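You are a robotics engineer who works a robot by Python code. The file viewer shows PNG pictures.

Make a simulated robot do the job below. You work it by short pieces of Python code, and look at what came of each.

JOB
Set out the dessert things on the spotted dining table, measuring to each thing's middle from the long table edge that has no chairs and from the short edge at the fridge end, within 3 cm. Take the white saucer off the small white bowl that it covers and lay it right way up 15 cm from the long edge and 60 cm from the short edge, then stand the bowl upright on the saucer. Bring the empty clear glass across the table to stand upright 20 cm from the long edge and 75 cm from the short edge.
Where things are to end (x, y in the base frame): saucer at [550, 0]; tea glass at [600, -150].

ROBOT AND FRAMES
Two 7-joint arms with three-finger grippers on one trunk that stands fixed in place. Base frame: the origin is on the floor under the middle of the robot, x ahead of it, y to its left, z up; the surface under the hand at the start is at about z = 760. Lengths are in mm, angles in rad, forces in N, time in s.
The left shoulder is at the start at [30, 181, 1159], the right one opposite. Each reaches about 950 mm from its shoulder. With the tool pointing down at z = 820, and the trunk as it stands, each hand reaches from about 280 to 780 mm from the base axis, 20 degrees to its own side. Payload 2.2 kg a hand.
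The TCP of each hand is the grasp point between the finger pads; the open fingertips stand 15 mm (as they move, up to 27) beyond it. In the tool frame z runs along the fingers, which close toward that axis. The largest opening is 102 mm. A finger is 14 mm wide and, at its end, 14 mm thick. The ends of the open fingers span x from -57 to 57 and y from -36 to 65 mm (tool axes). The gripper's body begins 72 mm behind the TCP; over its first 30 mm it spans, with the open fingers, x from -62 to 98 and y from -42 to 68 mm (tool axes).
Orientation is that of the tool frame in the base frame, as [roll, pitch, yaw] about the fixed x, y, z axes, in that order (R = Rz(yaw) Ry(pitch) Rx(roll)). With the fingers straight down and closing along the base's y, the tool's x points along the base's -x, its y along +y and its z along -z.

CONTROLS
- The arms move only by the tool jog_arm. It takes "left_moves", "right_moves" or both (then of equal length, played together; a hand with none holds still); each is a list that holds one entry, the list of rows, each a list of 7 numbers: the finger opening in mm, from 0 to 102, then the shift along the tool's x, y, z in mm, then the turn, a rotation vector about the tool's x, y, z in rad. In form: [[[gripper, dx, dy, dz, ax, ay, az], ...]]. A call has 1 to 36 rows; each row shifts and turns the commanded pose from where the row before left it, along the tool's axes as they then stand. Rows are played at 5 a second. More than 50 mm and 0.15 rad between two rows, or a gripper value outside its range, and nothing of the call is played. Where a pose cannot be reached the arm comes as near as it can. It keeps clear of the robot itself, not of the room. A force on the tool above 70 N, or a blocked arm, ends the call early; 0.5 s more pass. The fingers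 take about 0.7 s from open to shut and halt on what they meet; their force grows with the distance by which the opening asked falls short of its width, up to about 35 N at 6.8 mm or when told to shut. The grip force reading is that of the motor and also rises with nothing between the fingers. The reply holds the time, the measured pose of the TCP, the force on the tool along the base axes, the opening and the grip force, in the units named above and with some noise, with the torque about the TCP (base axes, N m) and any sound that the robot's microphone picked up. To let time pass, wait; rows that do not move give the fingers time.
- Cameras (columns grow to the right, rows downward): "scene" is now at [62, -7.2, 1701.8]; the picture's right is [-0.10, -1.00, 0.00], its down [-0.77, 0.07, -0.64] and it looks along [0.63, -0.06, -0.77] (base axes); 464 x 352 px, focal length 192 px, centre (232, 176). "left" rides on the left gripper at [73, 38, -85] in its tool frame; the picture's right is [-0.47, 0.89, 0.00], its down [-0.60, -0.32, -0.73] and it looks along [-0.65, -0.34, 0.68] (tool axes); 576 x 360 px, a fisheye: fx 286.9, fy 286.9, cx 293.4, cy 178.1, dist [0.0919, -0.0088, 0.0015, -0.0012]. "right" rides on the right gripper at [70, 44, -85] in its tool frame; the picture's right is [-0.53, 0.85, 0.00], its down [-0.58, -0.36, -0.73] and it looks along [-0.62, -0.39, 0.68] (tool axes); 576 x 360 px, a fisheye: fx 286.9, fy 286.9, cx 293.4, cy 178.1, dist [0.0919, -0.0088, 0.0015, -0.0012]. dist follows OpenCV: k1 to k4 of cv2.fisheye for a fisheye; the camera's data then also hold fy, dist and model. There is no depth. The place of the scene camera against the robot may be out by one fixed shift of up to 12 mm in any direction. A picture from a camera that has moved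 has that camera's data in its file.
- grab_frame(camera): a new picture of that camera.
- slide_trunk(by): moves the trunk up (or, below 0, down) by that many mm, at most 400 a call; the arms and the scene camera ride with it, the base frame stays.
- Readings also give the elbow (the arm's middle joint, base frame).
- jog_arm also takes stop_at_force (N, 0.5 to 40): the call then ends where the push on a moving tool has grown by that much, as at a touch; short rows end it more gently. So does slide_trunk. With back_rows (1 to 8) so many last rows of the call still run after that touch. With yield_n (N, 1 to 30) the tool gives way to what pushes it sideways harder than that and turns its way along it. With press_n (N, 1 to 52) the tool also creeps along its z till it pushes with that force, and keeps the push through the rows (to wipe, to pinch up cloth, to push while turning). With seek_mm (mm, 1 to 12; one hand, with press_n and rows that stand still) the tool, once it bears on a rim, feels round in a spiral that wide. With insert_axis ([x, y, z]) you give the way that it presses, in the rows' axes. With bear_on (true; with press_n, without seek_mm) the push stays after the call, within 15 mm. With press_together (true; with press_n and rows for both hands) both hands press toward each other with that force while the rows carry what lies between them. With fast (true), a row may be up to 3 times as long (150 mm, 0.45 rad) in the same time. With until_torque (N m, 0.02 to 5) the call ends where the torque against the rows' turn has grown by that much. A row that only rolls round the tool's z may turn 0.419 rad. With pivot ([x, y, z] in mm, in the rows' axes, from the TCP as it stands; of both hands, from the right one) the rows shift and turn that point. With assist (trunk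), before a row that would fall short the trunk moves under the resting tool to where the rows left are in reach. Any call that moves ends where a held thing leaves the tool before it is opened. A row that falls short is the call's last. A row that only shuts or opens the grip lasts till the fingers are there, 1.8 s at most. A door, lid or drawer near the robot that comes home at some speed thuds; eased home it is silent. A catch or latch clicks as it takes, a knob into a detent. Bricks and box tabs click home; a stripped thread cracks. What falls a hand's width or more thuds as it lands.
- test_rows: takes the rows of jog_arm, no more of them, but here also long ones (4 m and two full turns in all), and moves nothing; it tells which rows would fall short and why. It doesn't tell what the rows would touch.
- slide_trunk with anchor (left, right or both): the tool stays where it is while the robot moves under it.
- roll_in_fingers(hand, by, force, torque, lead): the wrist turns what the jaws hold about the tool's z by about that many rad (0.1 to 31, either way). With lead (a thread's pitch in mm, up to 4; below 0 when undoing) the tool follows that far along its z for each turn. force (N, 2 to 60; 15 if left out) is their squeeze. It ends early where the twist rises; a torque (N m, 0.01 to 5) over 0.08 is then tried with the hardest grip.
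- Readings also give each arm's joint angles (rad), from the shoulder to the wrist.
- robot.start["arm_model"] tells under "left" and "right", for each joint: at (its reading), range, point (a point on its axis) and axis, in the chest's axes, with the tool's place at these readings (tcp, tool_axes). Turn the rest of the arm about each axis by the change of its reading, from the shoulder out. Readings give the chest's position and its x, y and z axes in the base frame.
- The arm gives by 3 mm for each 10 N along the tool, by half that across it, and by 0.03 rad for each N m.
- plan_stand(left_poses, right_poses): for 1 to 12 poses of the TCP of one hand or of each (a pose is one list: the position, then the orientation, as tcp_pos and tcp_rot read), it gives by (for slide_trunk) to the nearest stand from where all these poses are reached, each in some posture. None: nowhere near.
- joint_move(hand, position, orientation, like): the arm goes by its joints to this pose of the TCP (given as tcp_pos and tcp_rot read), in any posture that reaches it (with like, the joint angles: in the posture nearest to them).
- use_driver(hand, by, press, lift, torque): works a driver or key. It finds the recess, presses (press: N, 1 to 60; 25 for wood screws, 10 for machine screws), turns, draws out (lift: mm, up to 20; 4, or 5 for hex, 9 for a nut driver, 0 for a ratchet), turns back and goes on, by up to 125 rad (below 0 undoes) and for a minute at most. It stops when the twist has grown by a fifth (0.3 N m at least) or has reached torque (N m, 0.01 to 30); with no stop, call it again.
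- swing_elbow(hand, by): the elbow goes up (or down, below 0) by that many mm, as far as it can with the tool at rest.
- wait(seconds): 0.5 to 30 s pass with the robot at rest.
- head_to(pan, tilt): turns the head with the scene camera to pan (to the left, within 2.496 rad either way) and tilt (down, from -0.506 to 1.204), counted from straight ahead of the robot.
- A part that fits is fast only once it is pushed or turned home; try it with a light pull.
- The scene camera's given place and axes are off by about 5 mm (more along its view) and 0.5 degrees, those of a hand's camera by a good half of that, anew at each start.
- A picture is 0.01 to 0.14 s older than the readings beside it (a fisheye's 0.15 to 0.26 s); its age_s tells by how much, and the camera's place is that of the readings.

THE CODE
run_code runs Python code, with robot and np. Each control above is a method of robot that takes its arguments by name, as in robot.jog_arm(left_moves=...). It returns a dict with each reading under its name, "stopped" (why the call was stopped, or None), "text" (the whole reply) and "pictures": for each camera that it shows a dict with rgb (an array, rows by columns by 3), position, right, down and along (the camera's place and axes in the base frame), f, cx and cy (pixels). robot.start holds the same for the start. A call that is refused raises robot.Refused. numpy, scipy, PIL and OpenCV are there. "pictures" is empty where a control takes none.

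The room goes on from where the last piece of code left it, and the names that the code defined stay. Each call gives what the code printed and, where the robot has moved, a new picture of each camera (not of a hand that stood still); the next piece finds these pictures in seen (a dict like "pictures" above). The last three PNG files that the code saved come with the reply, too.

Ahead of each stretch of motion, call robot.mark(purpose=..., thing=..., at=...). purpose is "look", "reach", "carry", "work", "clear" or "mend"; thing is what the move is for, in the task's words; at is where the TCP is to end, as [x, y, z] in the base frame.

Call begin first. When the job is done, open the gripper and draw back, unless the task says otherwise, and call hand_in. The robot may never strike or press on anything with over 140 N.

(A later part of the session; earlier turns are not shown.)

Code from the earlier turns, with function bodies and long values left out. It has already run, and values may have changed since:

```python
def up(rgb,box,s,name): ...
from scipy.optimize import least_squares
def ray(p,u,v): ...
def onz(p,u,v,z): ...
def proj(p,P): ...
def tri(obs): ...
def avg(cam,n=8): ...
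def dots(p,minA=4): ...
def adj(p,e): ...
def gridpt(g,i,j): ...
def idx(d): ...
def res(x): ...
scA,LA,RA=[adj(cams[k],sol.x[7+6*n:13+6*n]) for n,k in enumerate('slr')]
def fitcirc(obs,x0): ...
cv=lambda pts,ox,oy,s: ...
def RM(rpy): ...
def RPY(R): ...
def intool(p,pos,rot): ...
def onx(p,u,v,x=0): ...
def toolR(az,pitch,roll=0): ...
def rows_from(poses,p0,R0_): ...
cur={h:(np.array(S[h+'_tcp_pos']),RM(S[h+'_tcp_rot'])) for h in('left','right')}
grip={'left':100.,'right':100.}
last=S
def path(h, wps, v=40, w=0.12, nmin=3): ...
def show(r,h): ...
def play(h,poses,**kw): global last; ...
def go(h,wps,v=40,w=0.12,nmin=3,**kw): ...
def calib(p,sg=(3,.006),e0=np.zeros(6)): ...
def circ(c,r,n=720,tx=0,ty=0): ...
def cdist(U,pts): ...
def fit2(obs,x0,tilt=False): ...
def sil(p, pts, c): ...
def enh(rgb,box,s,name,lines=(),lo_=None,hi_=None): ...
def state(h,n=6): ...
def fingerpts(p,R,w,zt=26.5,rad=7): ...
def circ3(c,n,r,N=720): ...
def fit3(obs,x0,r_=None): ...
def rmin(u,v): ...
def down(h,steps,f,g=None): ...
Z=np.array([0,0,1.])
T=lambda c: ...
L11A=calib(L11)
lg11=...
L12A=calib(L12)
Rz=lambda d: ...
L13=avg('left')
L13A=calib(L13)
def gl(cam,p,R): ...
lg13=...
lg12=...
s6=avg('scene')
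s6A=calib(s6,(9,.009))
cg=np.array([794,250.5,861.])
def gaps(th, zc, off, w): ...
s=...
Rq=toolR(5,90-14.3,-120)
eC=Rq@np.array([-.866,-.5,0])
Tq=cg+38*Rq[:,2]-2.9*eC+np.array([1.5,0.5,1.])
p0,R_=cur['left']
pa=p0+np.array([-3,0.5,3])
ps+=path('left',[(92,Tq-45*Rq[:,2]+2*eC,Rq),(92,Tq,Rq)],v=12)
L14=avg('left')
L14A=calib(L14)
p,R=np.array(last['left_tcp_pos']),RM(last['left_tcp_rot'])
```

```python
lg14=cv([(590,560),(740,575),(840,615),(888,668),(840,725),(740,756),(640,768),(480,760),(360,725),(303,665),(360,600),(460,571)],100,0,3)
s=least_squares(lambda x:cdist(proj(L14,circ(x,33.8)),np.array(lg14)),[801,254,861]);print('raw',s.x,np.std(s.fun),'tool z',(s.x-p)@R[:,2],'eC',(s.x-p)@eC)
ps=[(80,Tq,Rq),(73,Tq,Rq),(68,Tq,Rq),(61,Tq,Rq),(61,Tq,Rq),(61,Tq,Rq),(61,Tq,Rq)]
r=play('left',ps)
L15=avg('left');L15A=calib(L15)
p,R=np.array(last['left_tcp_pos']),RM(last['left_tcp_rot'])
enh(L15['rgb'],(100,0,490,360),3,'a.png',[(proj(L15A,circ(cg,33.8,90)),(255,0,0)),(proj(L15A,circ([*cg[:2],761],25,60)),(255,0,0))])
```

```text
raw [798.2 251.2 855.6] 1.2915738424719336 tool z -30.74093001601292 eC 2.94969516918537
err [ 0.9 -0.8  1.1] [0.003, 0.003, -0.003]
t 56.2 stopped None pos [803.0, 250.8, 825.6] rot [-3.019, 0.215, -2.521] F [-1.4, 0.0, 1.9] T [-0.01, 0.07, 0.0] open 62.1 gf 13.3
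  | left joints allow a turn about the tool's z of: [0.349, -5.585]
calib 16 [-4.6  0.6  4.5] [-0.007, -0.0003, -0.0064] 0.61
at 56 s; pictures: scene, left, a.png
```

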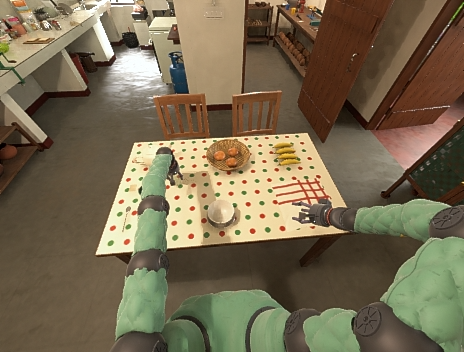

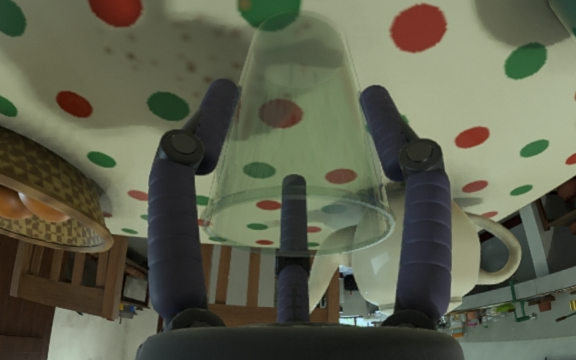

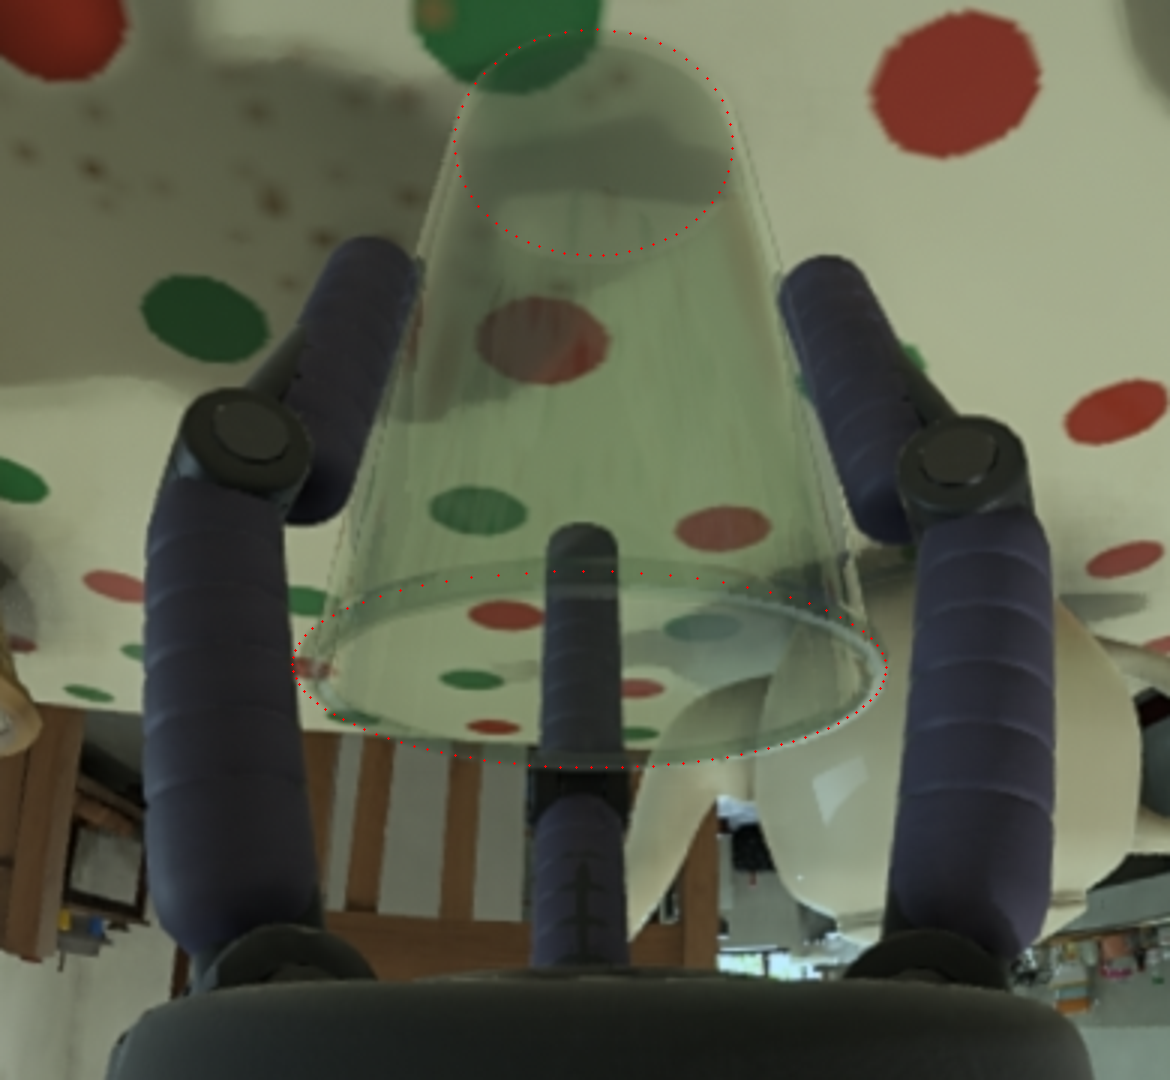

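```python
pg,Rgr=p.copy(),R.copy()
cg_t=R.T@(np.array([796,251,861.])-p);ng_t=R.T@Z
Rf=Rz(-25)@Rq
robot.mark(purpose='carry',thing='empty clear glass',at=[float(x) for x in np.array([600,-150,861])-Rf@cg_t])
ps=path('left',[(61,Tq+[-6,-2,10],Rq)],v=5);ps+=[ps[-1]]*3
r=play('left',ps)
L16=avg('left');L16A=calib(L16)
enh(L16['rgb'],(100,0,490,360),3,'a.png',[(proj(L15A,circ(cg,33.8,90)),(255,0,0)),(proj(L15A,circ([*cg[:2],761],25,60)),(255,0,0))])
```

```text
err [-0.6 -0.3  1.2] [0.003, 0.003, -0.003]
t 58.6 stopped None pos [795.5, 249.3, 835.7] rot [-3.019, 0.215, -2.521] F [0.6, 1.0, -1.8] T [0.0, 0.0, -0.01] open 62.1 gf 13.4
  | left joints allow a turn about the tool's z of: [0.349, -5.585]
calib 15 [-4.2  0.3  4.3] [-0.0082, -0.0007, -0.0065] 0.79
at 59 s; pictures: scene, left, a.png
```

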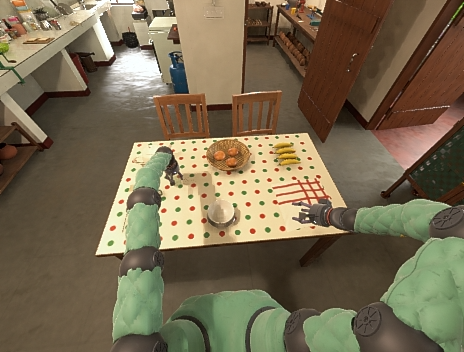

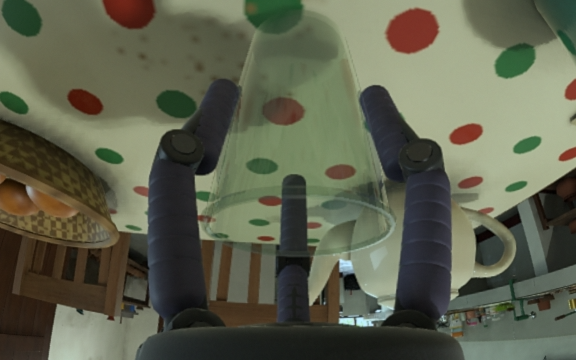

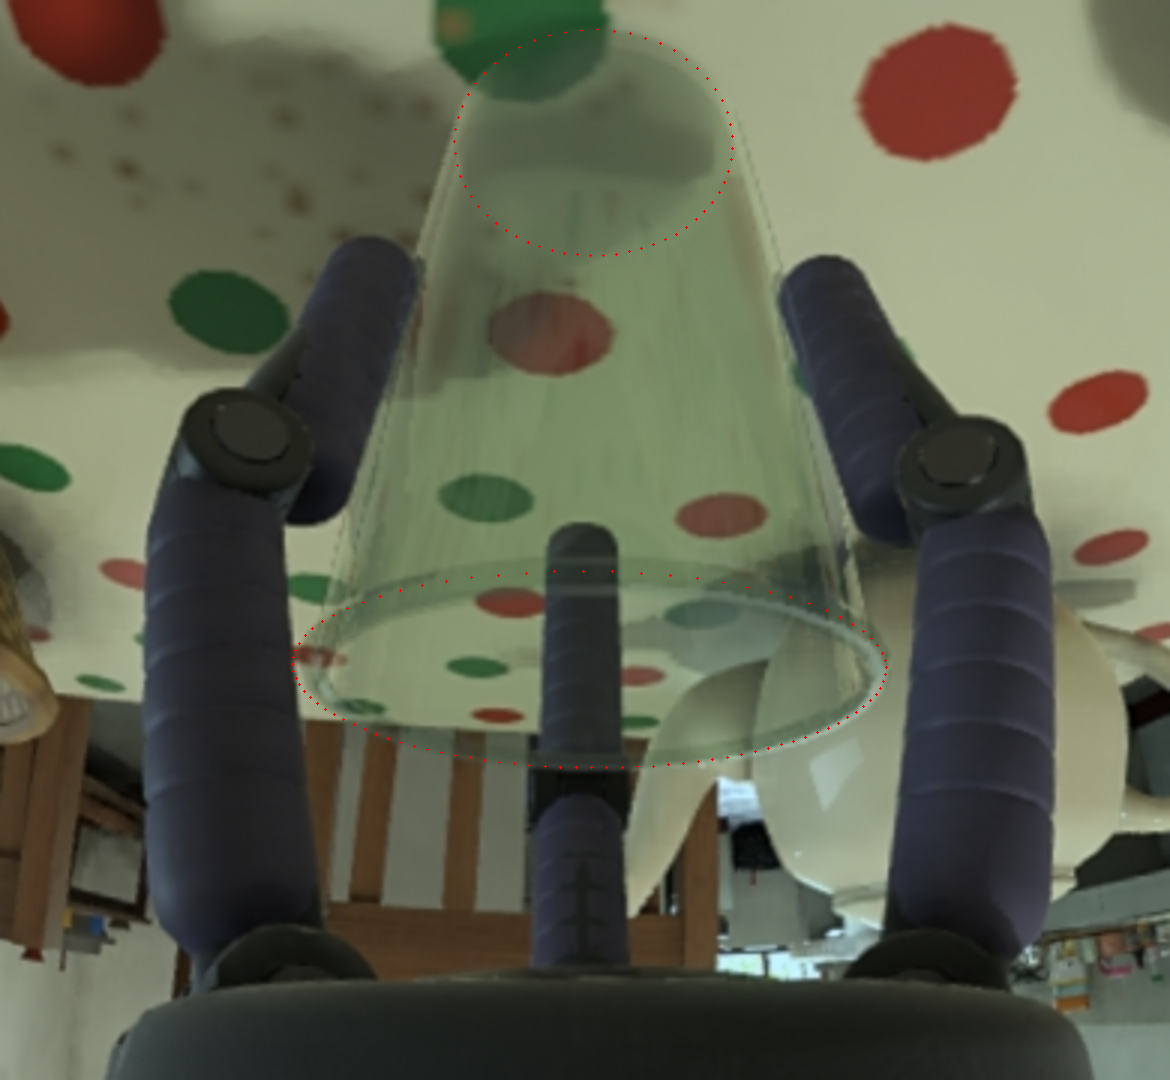

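```python
sk=cv([(740,96),(810,115),(848,170),(815,228),(745,251),(670,230),(630,175),(665,120)],80,120,5)
rk=cv([(755,350),(790,270),(830,235),(950,196),(1020,215),(1052,250),(900,422),(830,430),(775,400)],0,0,2)
bk,_=fit2([(scA,sk),(RA,rk)],[950,-60,820,130]);print(bk,_)
def TG(x,y,lift,d):
    Rr=Rz(d)@Rq; return (61,np.array([x,y,860+lift])-Rr@cg_t,Rr)
ps=path('left',[TG(750,185,32,-4),TG(705,10,40,-14),TG(672,-100,36,-21),TG(615,-146,24,-25),TG(600,-150,12,-25)],v=24,w=0.06)
cc=np.array([q+Q@cg_t for g,q,Q in ps]);print(len(ps),'bowl',np.hypot(cc[:,0]-550,cc[:,1]).min()-68,'basket',np.hypot(cc[:,0]-bk[0],cc[:,1]-bk[1]).min()-bk[3],'mug',np.hypot(cc[:,0]-701,cc[:,1]-390).min()-43)
print(robot.test_rows(left_moves=[rows_from(ps,*cur['left'])])['text'])
```

```text
[967.341, -68.27, 810.683, 141.902] 0.94
22 bowl 80.25939192356785 basket 131.8424334886912 mug 125.4201251996835
every row is in reach
at 59 s; pictures: scene
```

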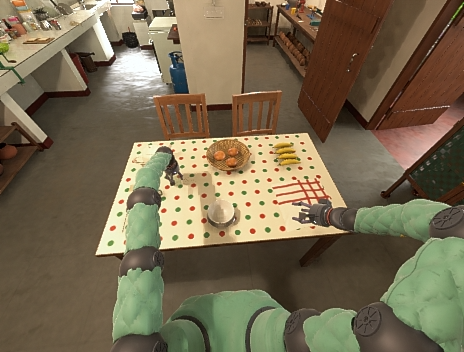

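```python
r=play('left',ps)
L17=avg('left');L17A=calib(L17)
p,R=np.array(last['left_tcp_pos']),RM(last['left_tcp_rot']);print(p+R@cg_t,np.round(R@ng_t,3).tolist())
enh(L17['rgb'],(100,0,490,360),3,'a.png',[(proj(L15A,circ(cg,33.8,90)),(255,0,0)),(proj(L15A,circ([*cg[:2],761],25,60)),(255,0,0)),(proj(L17A,circ([600,-150,761],25,60)),(0,0,255))])
```

```text
err [ 0.6 -0.6  0.9] [0.002, -0.0, 0.003]
t 64.4 stopped None pos [606.9, -153.9, 837.5] rot [-3.017, 0.216, -2.951] F [0.2, 0.8, -1.9] T [-0.01, -0.02, 0.02] open 62.1 gf 13.5
  | left joints allow a turn about the tool's z of: [1.047, -5.061]
calib 16 [-5.4  3.2  4.9] [-0.0062, 0.0051, -0.0058] 0.88
[ 600.6 -150.7  872.9] [-0.001, 0.002, 1.0]
at 64 s; pictures: scene, left, a.png
```

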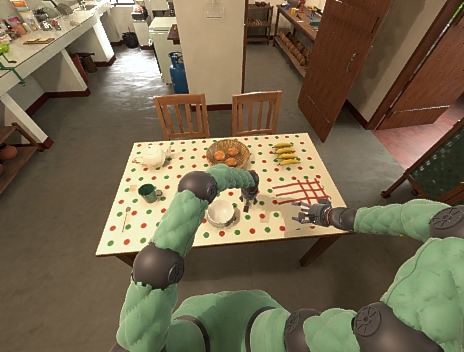

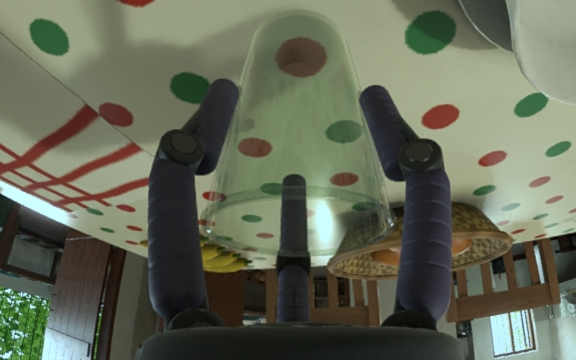

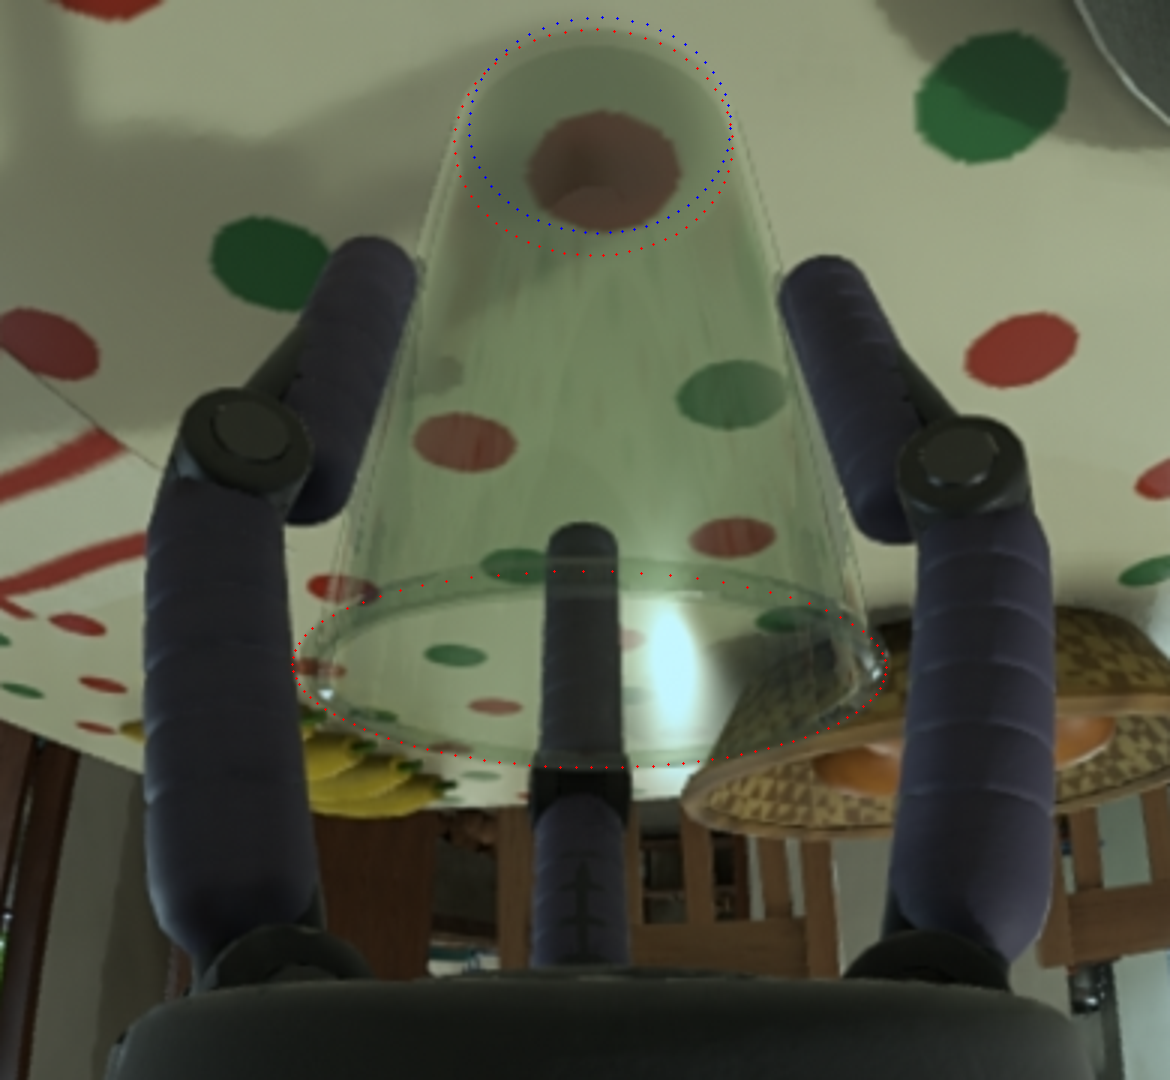

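```python
r=down('left',[3,3,2]+[1.3]*9,3.0)
p,R=np.array(last['left_tcp_pos']),RM(last['left_tcp_rot']);print(p+R@cg_t,np.round(R@ng_t,3).tolist())
```

```text
t 66.7 stopped stopped in row 9 (left hand): the force on the tool changed by as much as was asked; the commanded pose now lies on the row's line, as far along as the tool got pos [607.3, -152.7, 826.3] rot [-3.017, 0.218, -2.951] F [-0.1, -1.2, -0.2] T [0.02, -0.01, -0.04] open 62.1 gf 13.1
  | left joints allow a turn about the tool's z of: [1.047, -5.061]
  | stopped in row 9 (left hand): the force on the tool changed by as much as was asked; the commanded pose now lies on the row's line, as far along as the tool got
[ 600.9 -149.5  861.7] [-0.003, 0.001, 1.0]
at 67 s; pictures: scene, left
```

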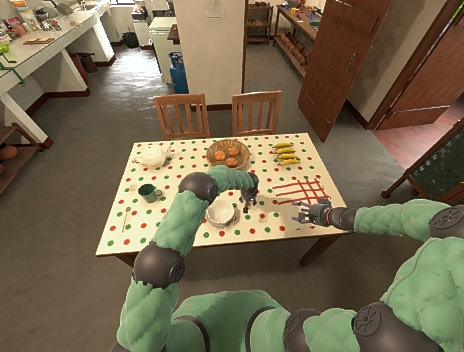

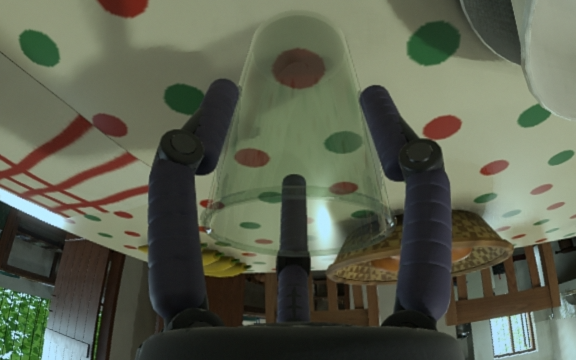

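```python
p0,R_=cur['left'];end=np.array([520,170,1020.])
robot.mark(purpose='clear',thing='empty clear glass',at=[float(x) for x in end])
ps=[(70,p0,R_),(80,p0,R_),(92,p0,R_),(92,p0,R_)]
grip['left']=92
ps+=path('left',[(92,p0-45*R_[:,2],R_),(92,p0-100*R_[:,2],R_),(92,end,R_)],v=30)
print(robot.test_rows(left_moves=[rows_from(ps,*cur['left'])])['text'])
r=play('left',ps)
s7=avg('scene');s7A=calib(s7,(9,.009));L18=avg('left');L18A=calib(L18)
ov=lambda c,n:[(proj(c,circ([550,0,820],68,n)),(255,0,0)),(proj(c,circ([550,0,777],75.4,n)),(0,0,255)),(proj(c,circ([600,-150,861],33.8,n//2)),(255,0,0)),(proj(c,circ([600,-150,761],25,n//2)),(0,0,255)),(proj(c,circ([701.2,389.7,842],42.9,n//2)),(255,0,0))]
enh(s7['rgb'],(120,130,330,250),6,'a.png',ov(s7A,50))
enh(L18['rgb'],(0,0,576,300),2,'b.png',ov(L18A,50))
enh(s7['rgb'],(195,175,275,240),14,'c.png',ov(s7A,60))
```

```text
every row is in reach
err [-0.1  0.8 -0.4] [-0.002, 0.004, 0.001]
t 72.3 stopped None pos [519.9, 170.8, 1019.6] rot [-3.016, 0.214, -2.95] F [0.9, 0.3, 0.5] T [0.02, -0.01, -0.03] open 90.4 gf 0.0
  | left joints allow a turn about the tool's z of: [0.524, -5.585]
calib 45 [  0.8   1.5 -12.7] [-0.0032, 0.0035, 0.0017] 0.37
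calib 48 [-4.6 -1.2  4.9] [-0.0084, -0.0013, -0.0048] 0.39
at 72 s; pictures: scene, left, a.png, b.png, c.png
```

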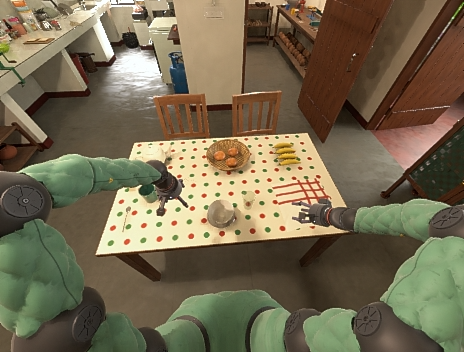

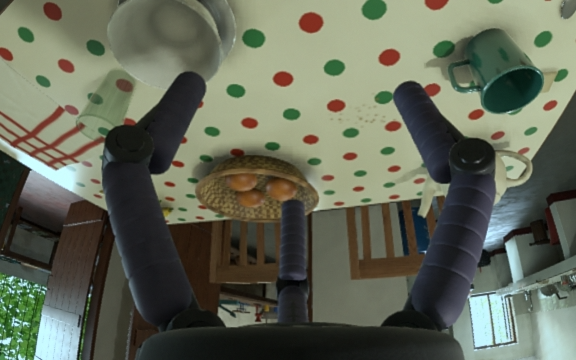

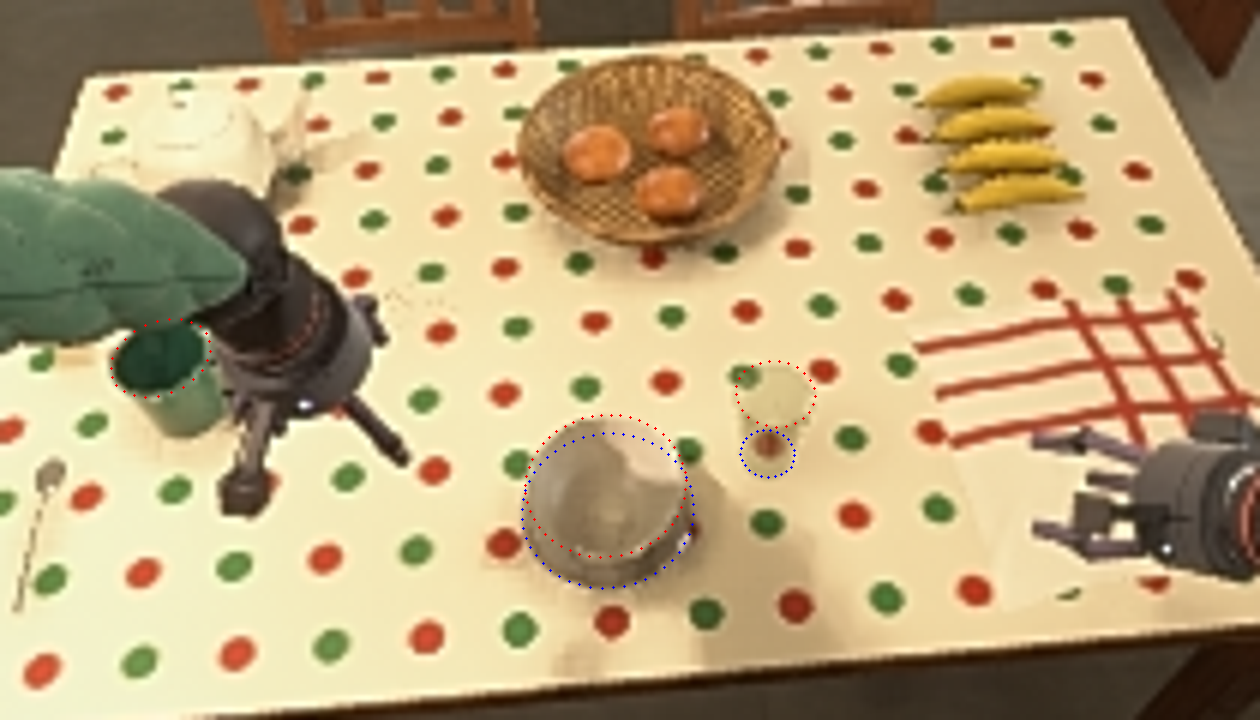

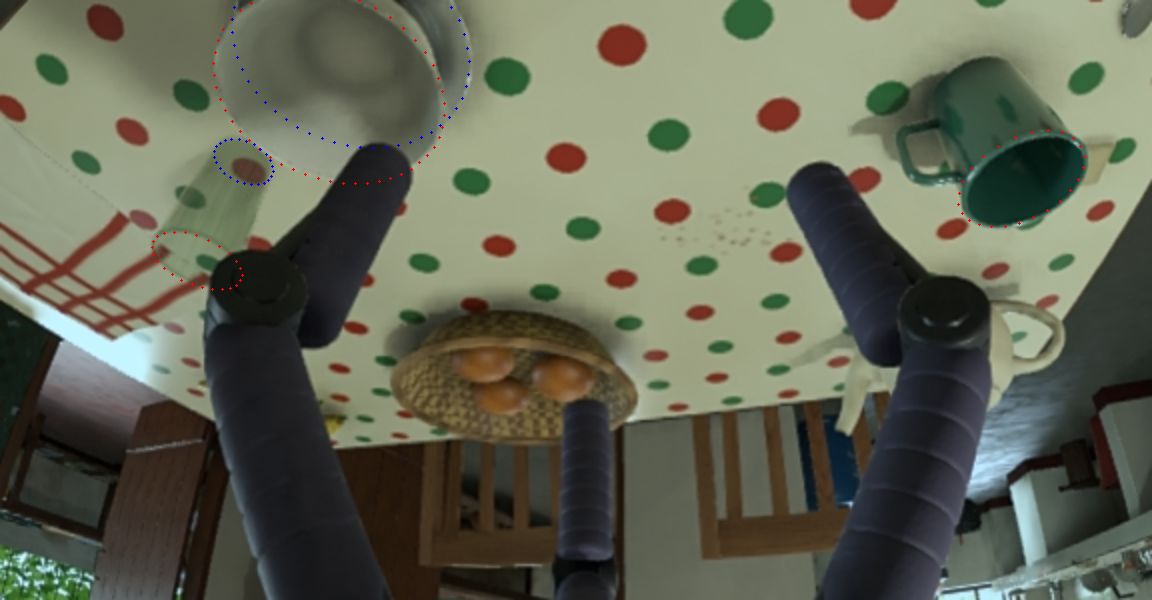

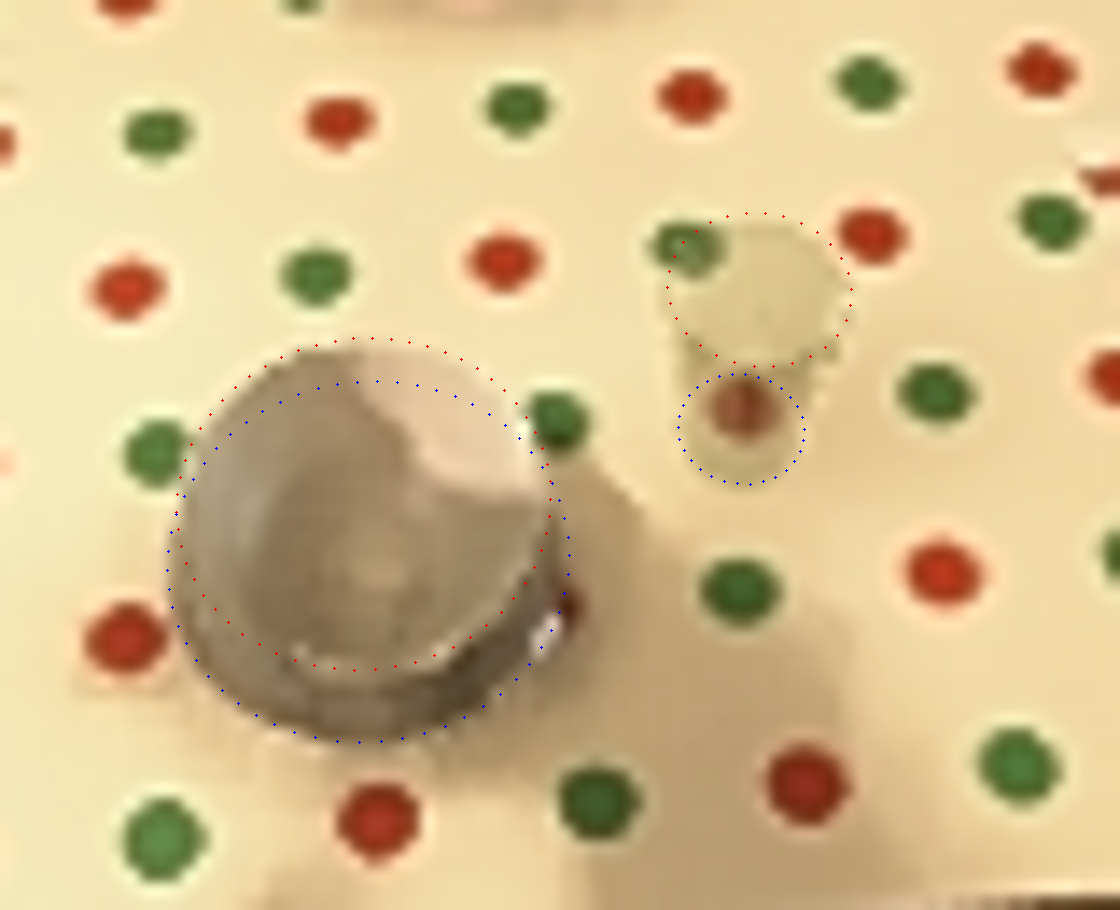

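Request:
hand_in()

```text
Handed in.
```

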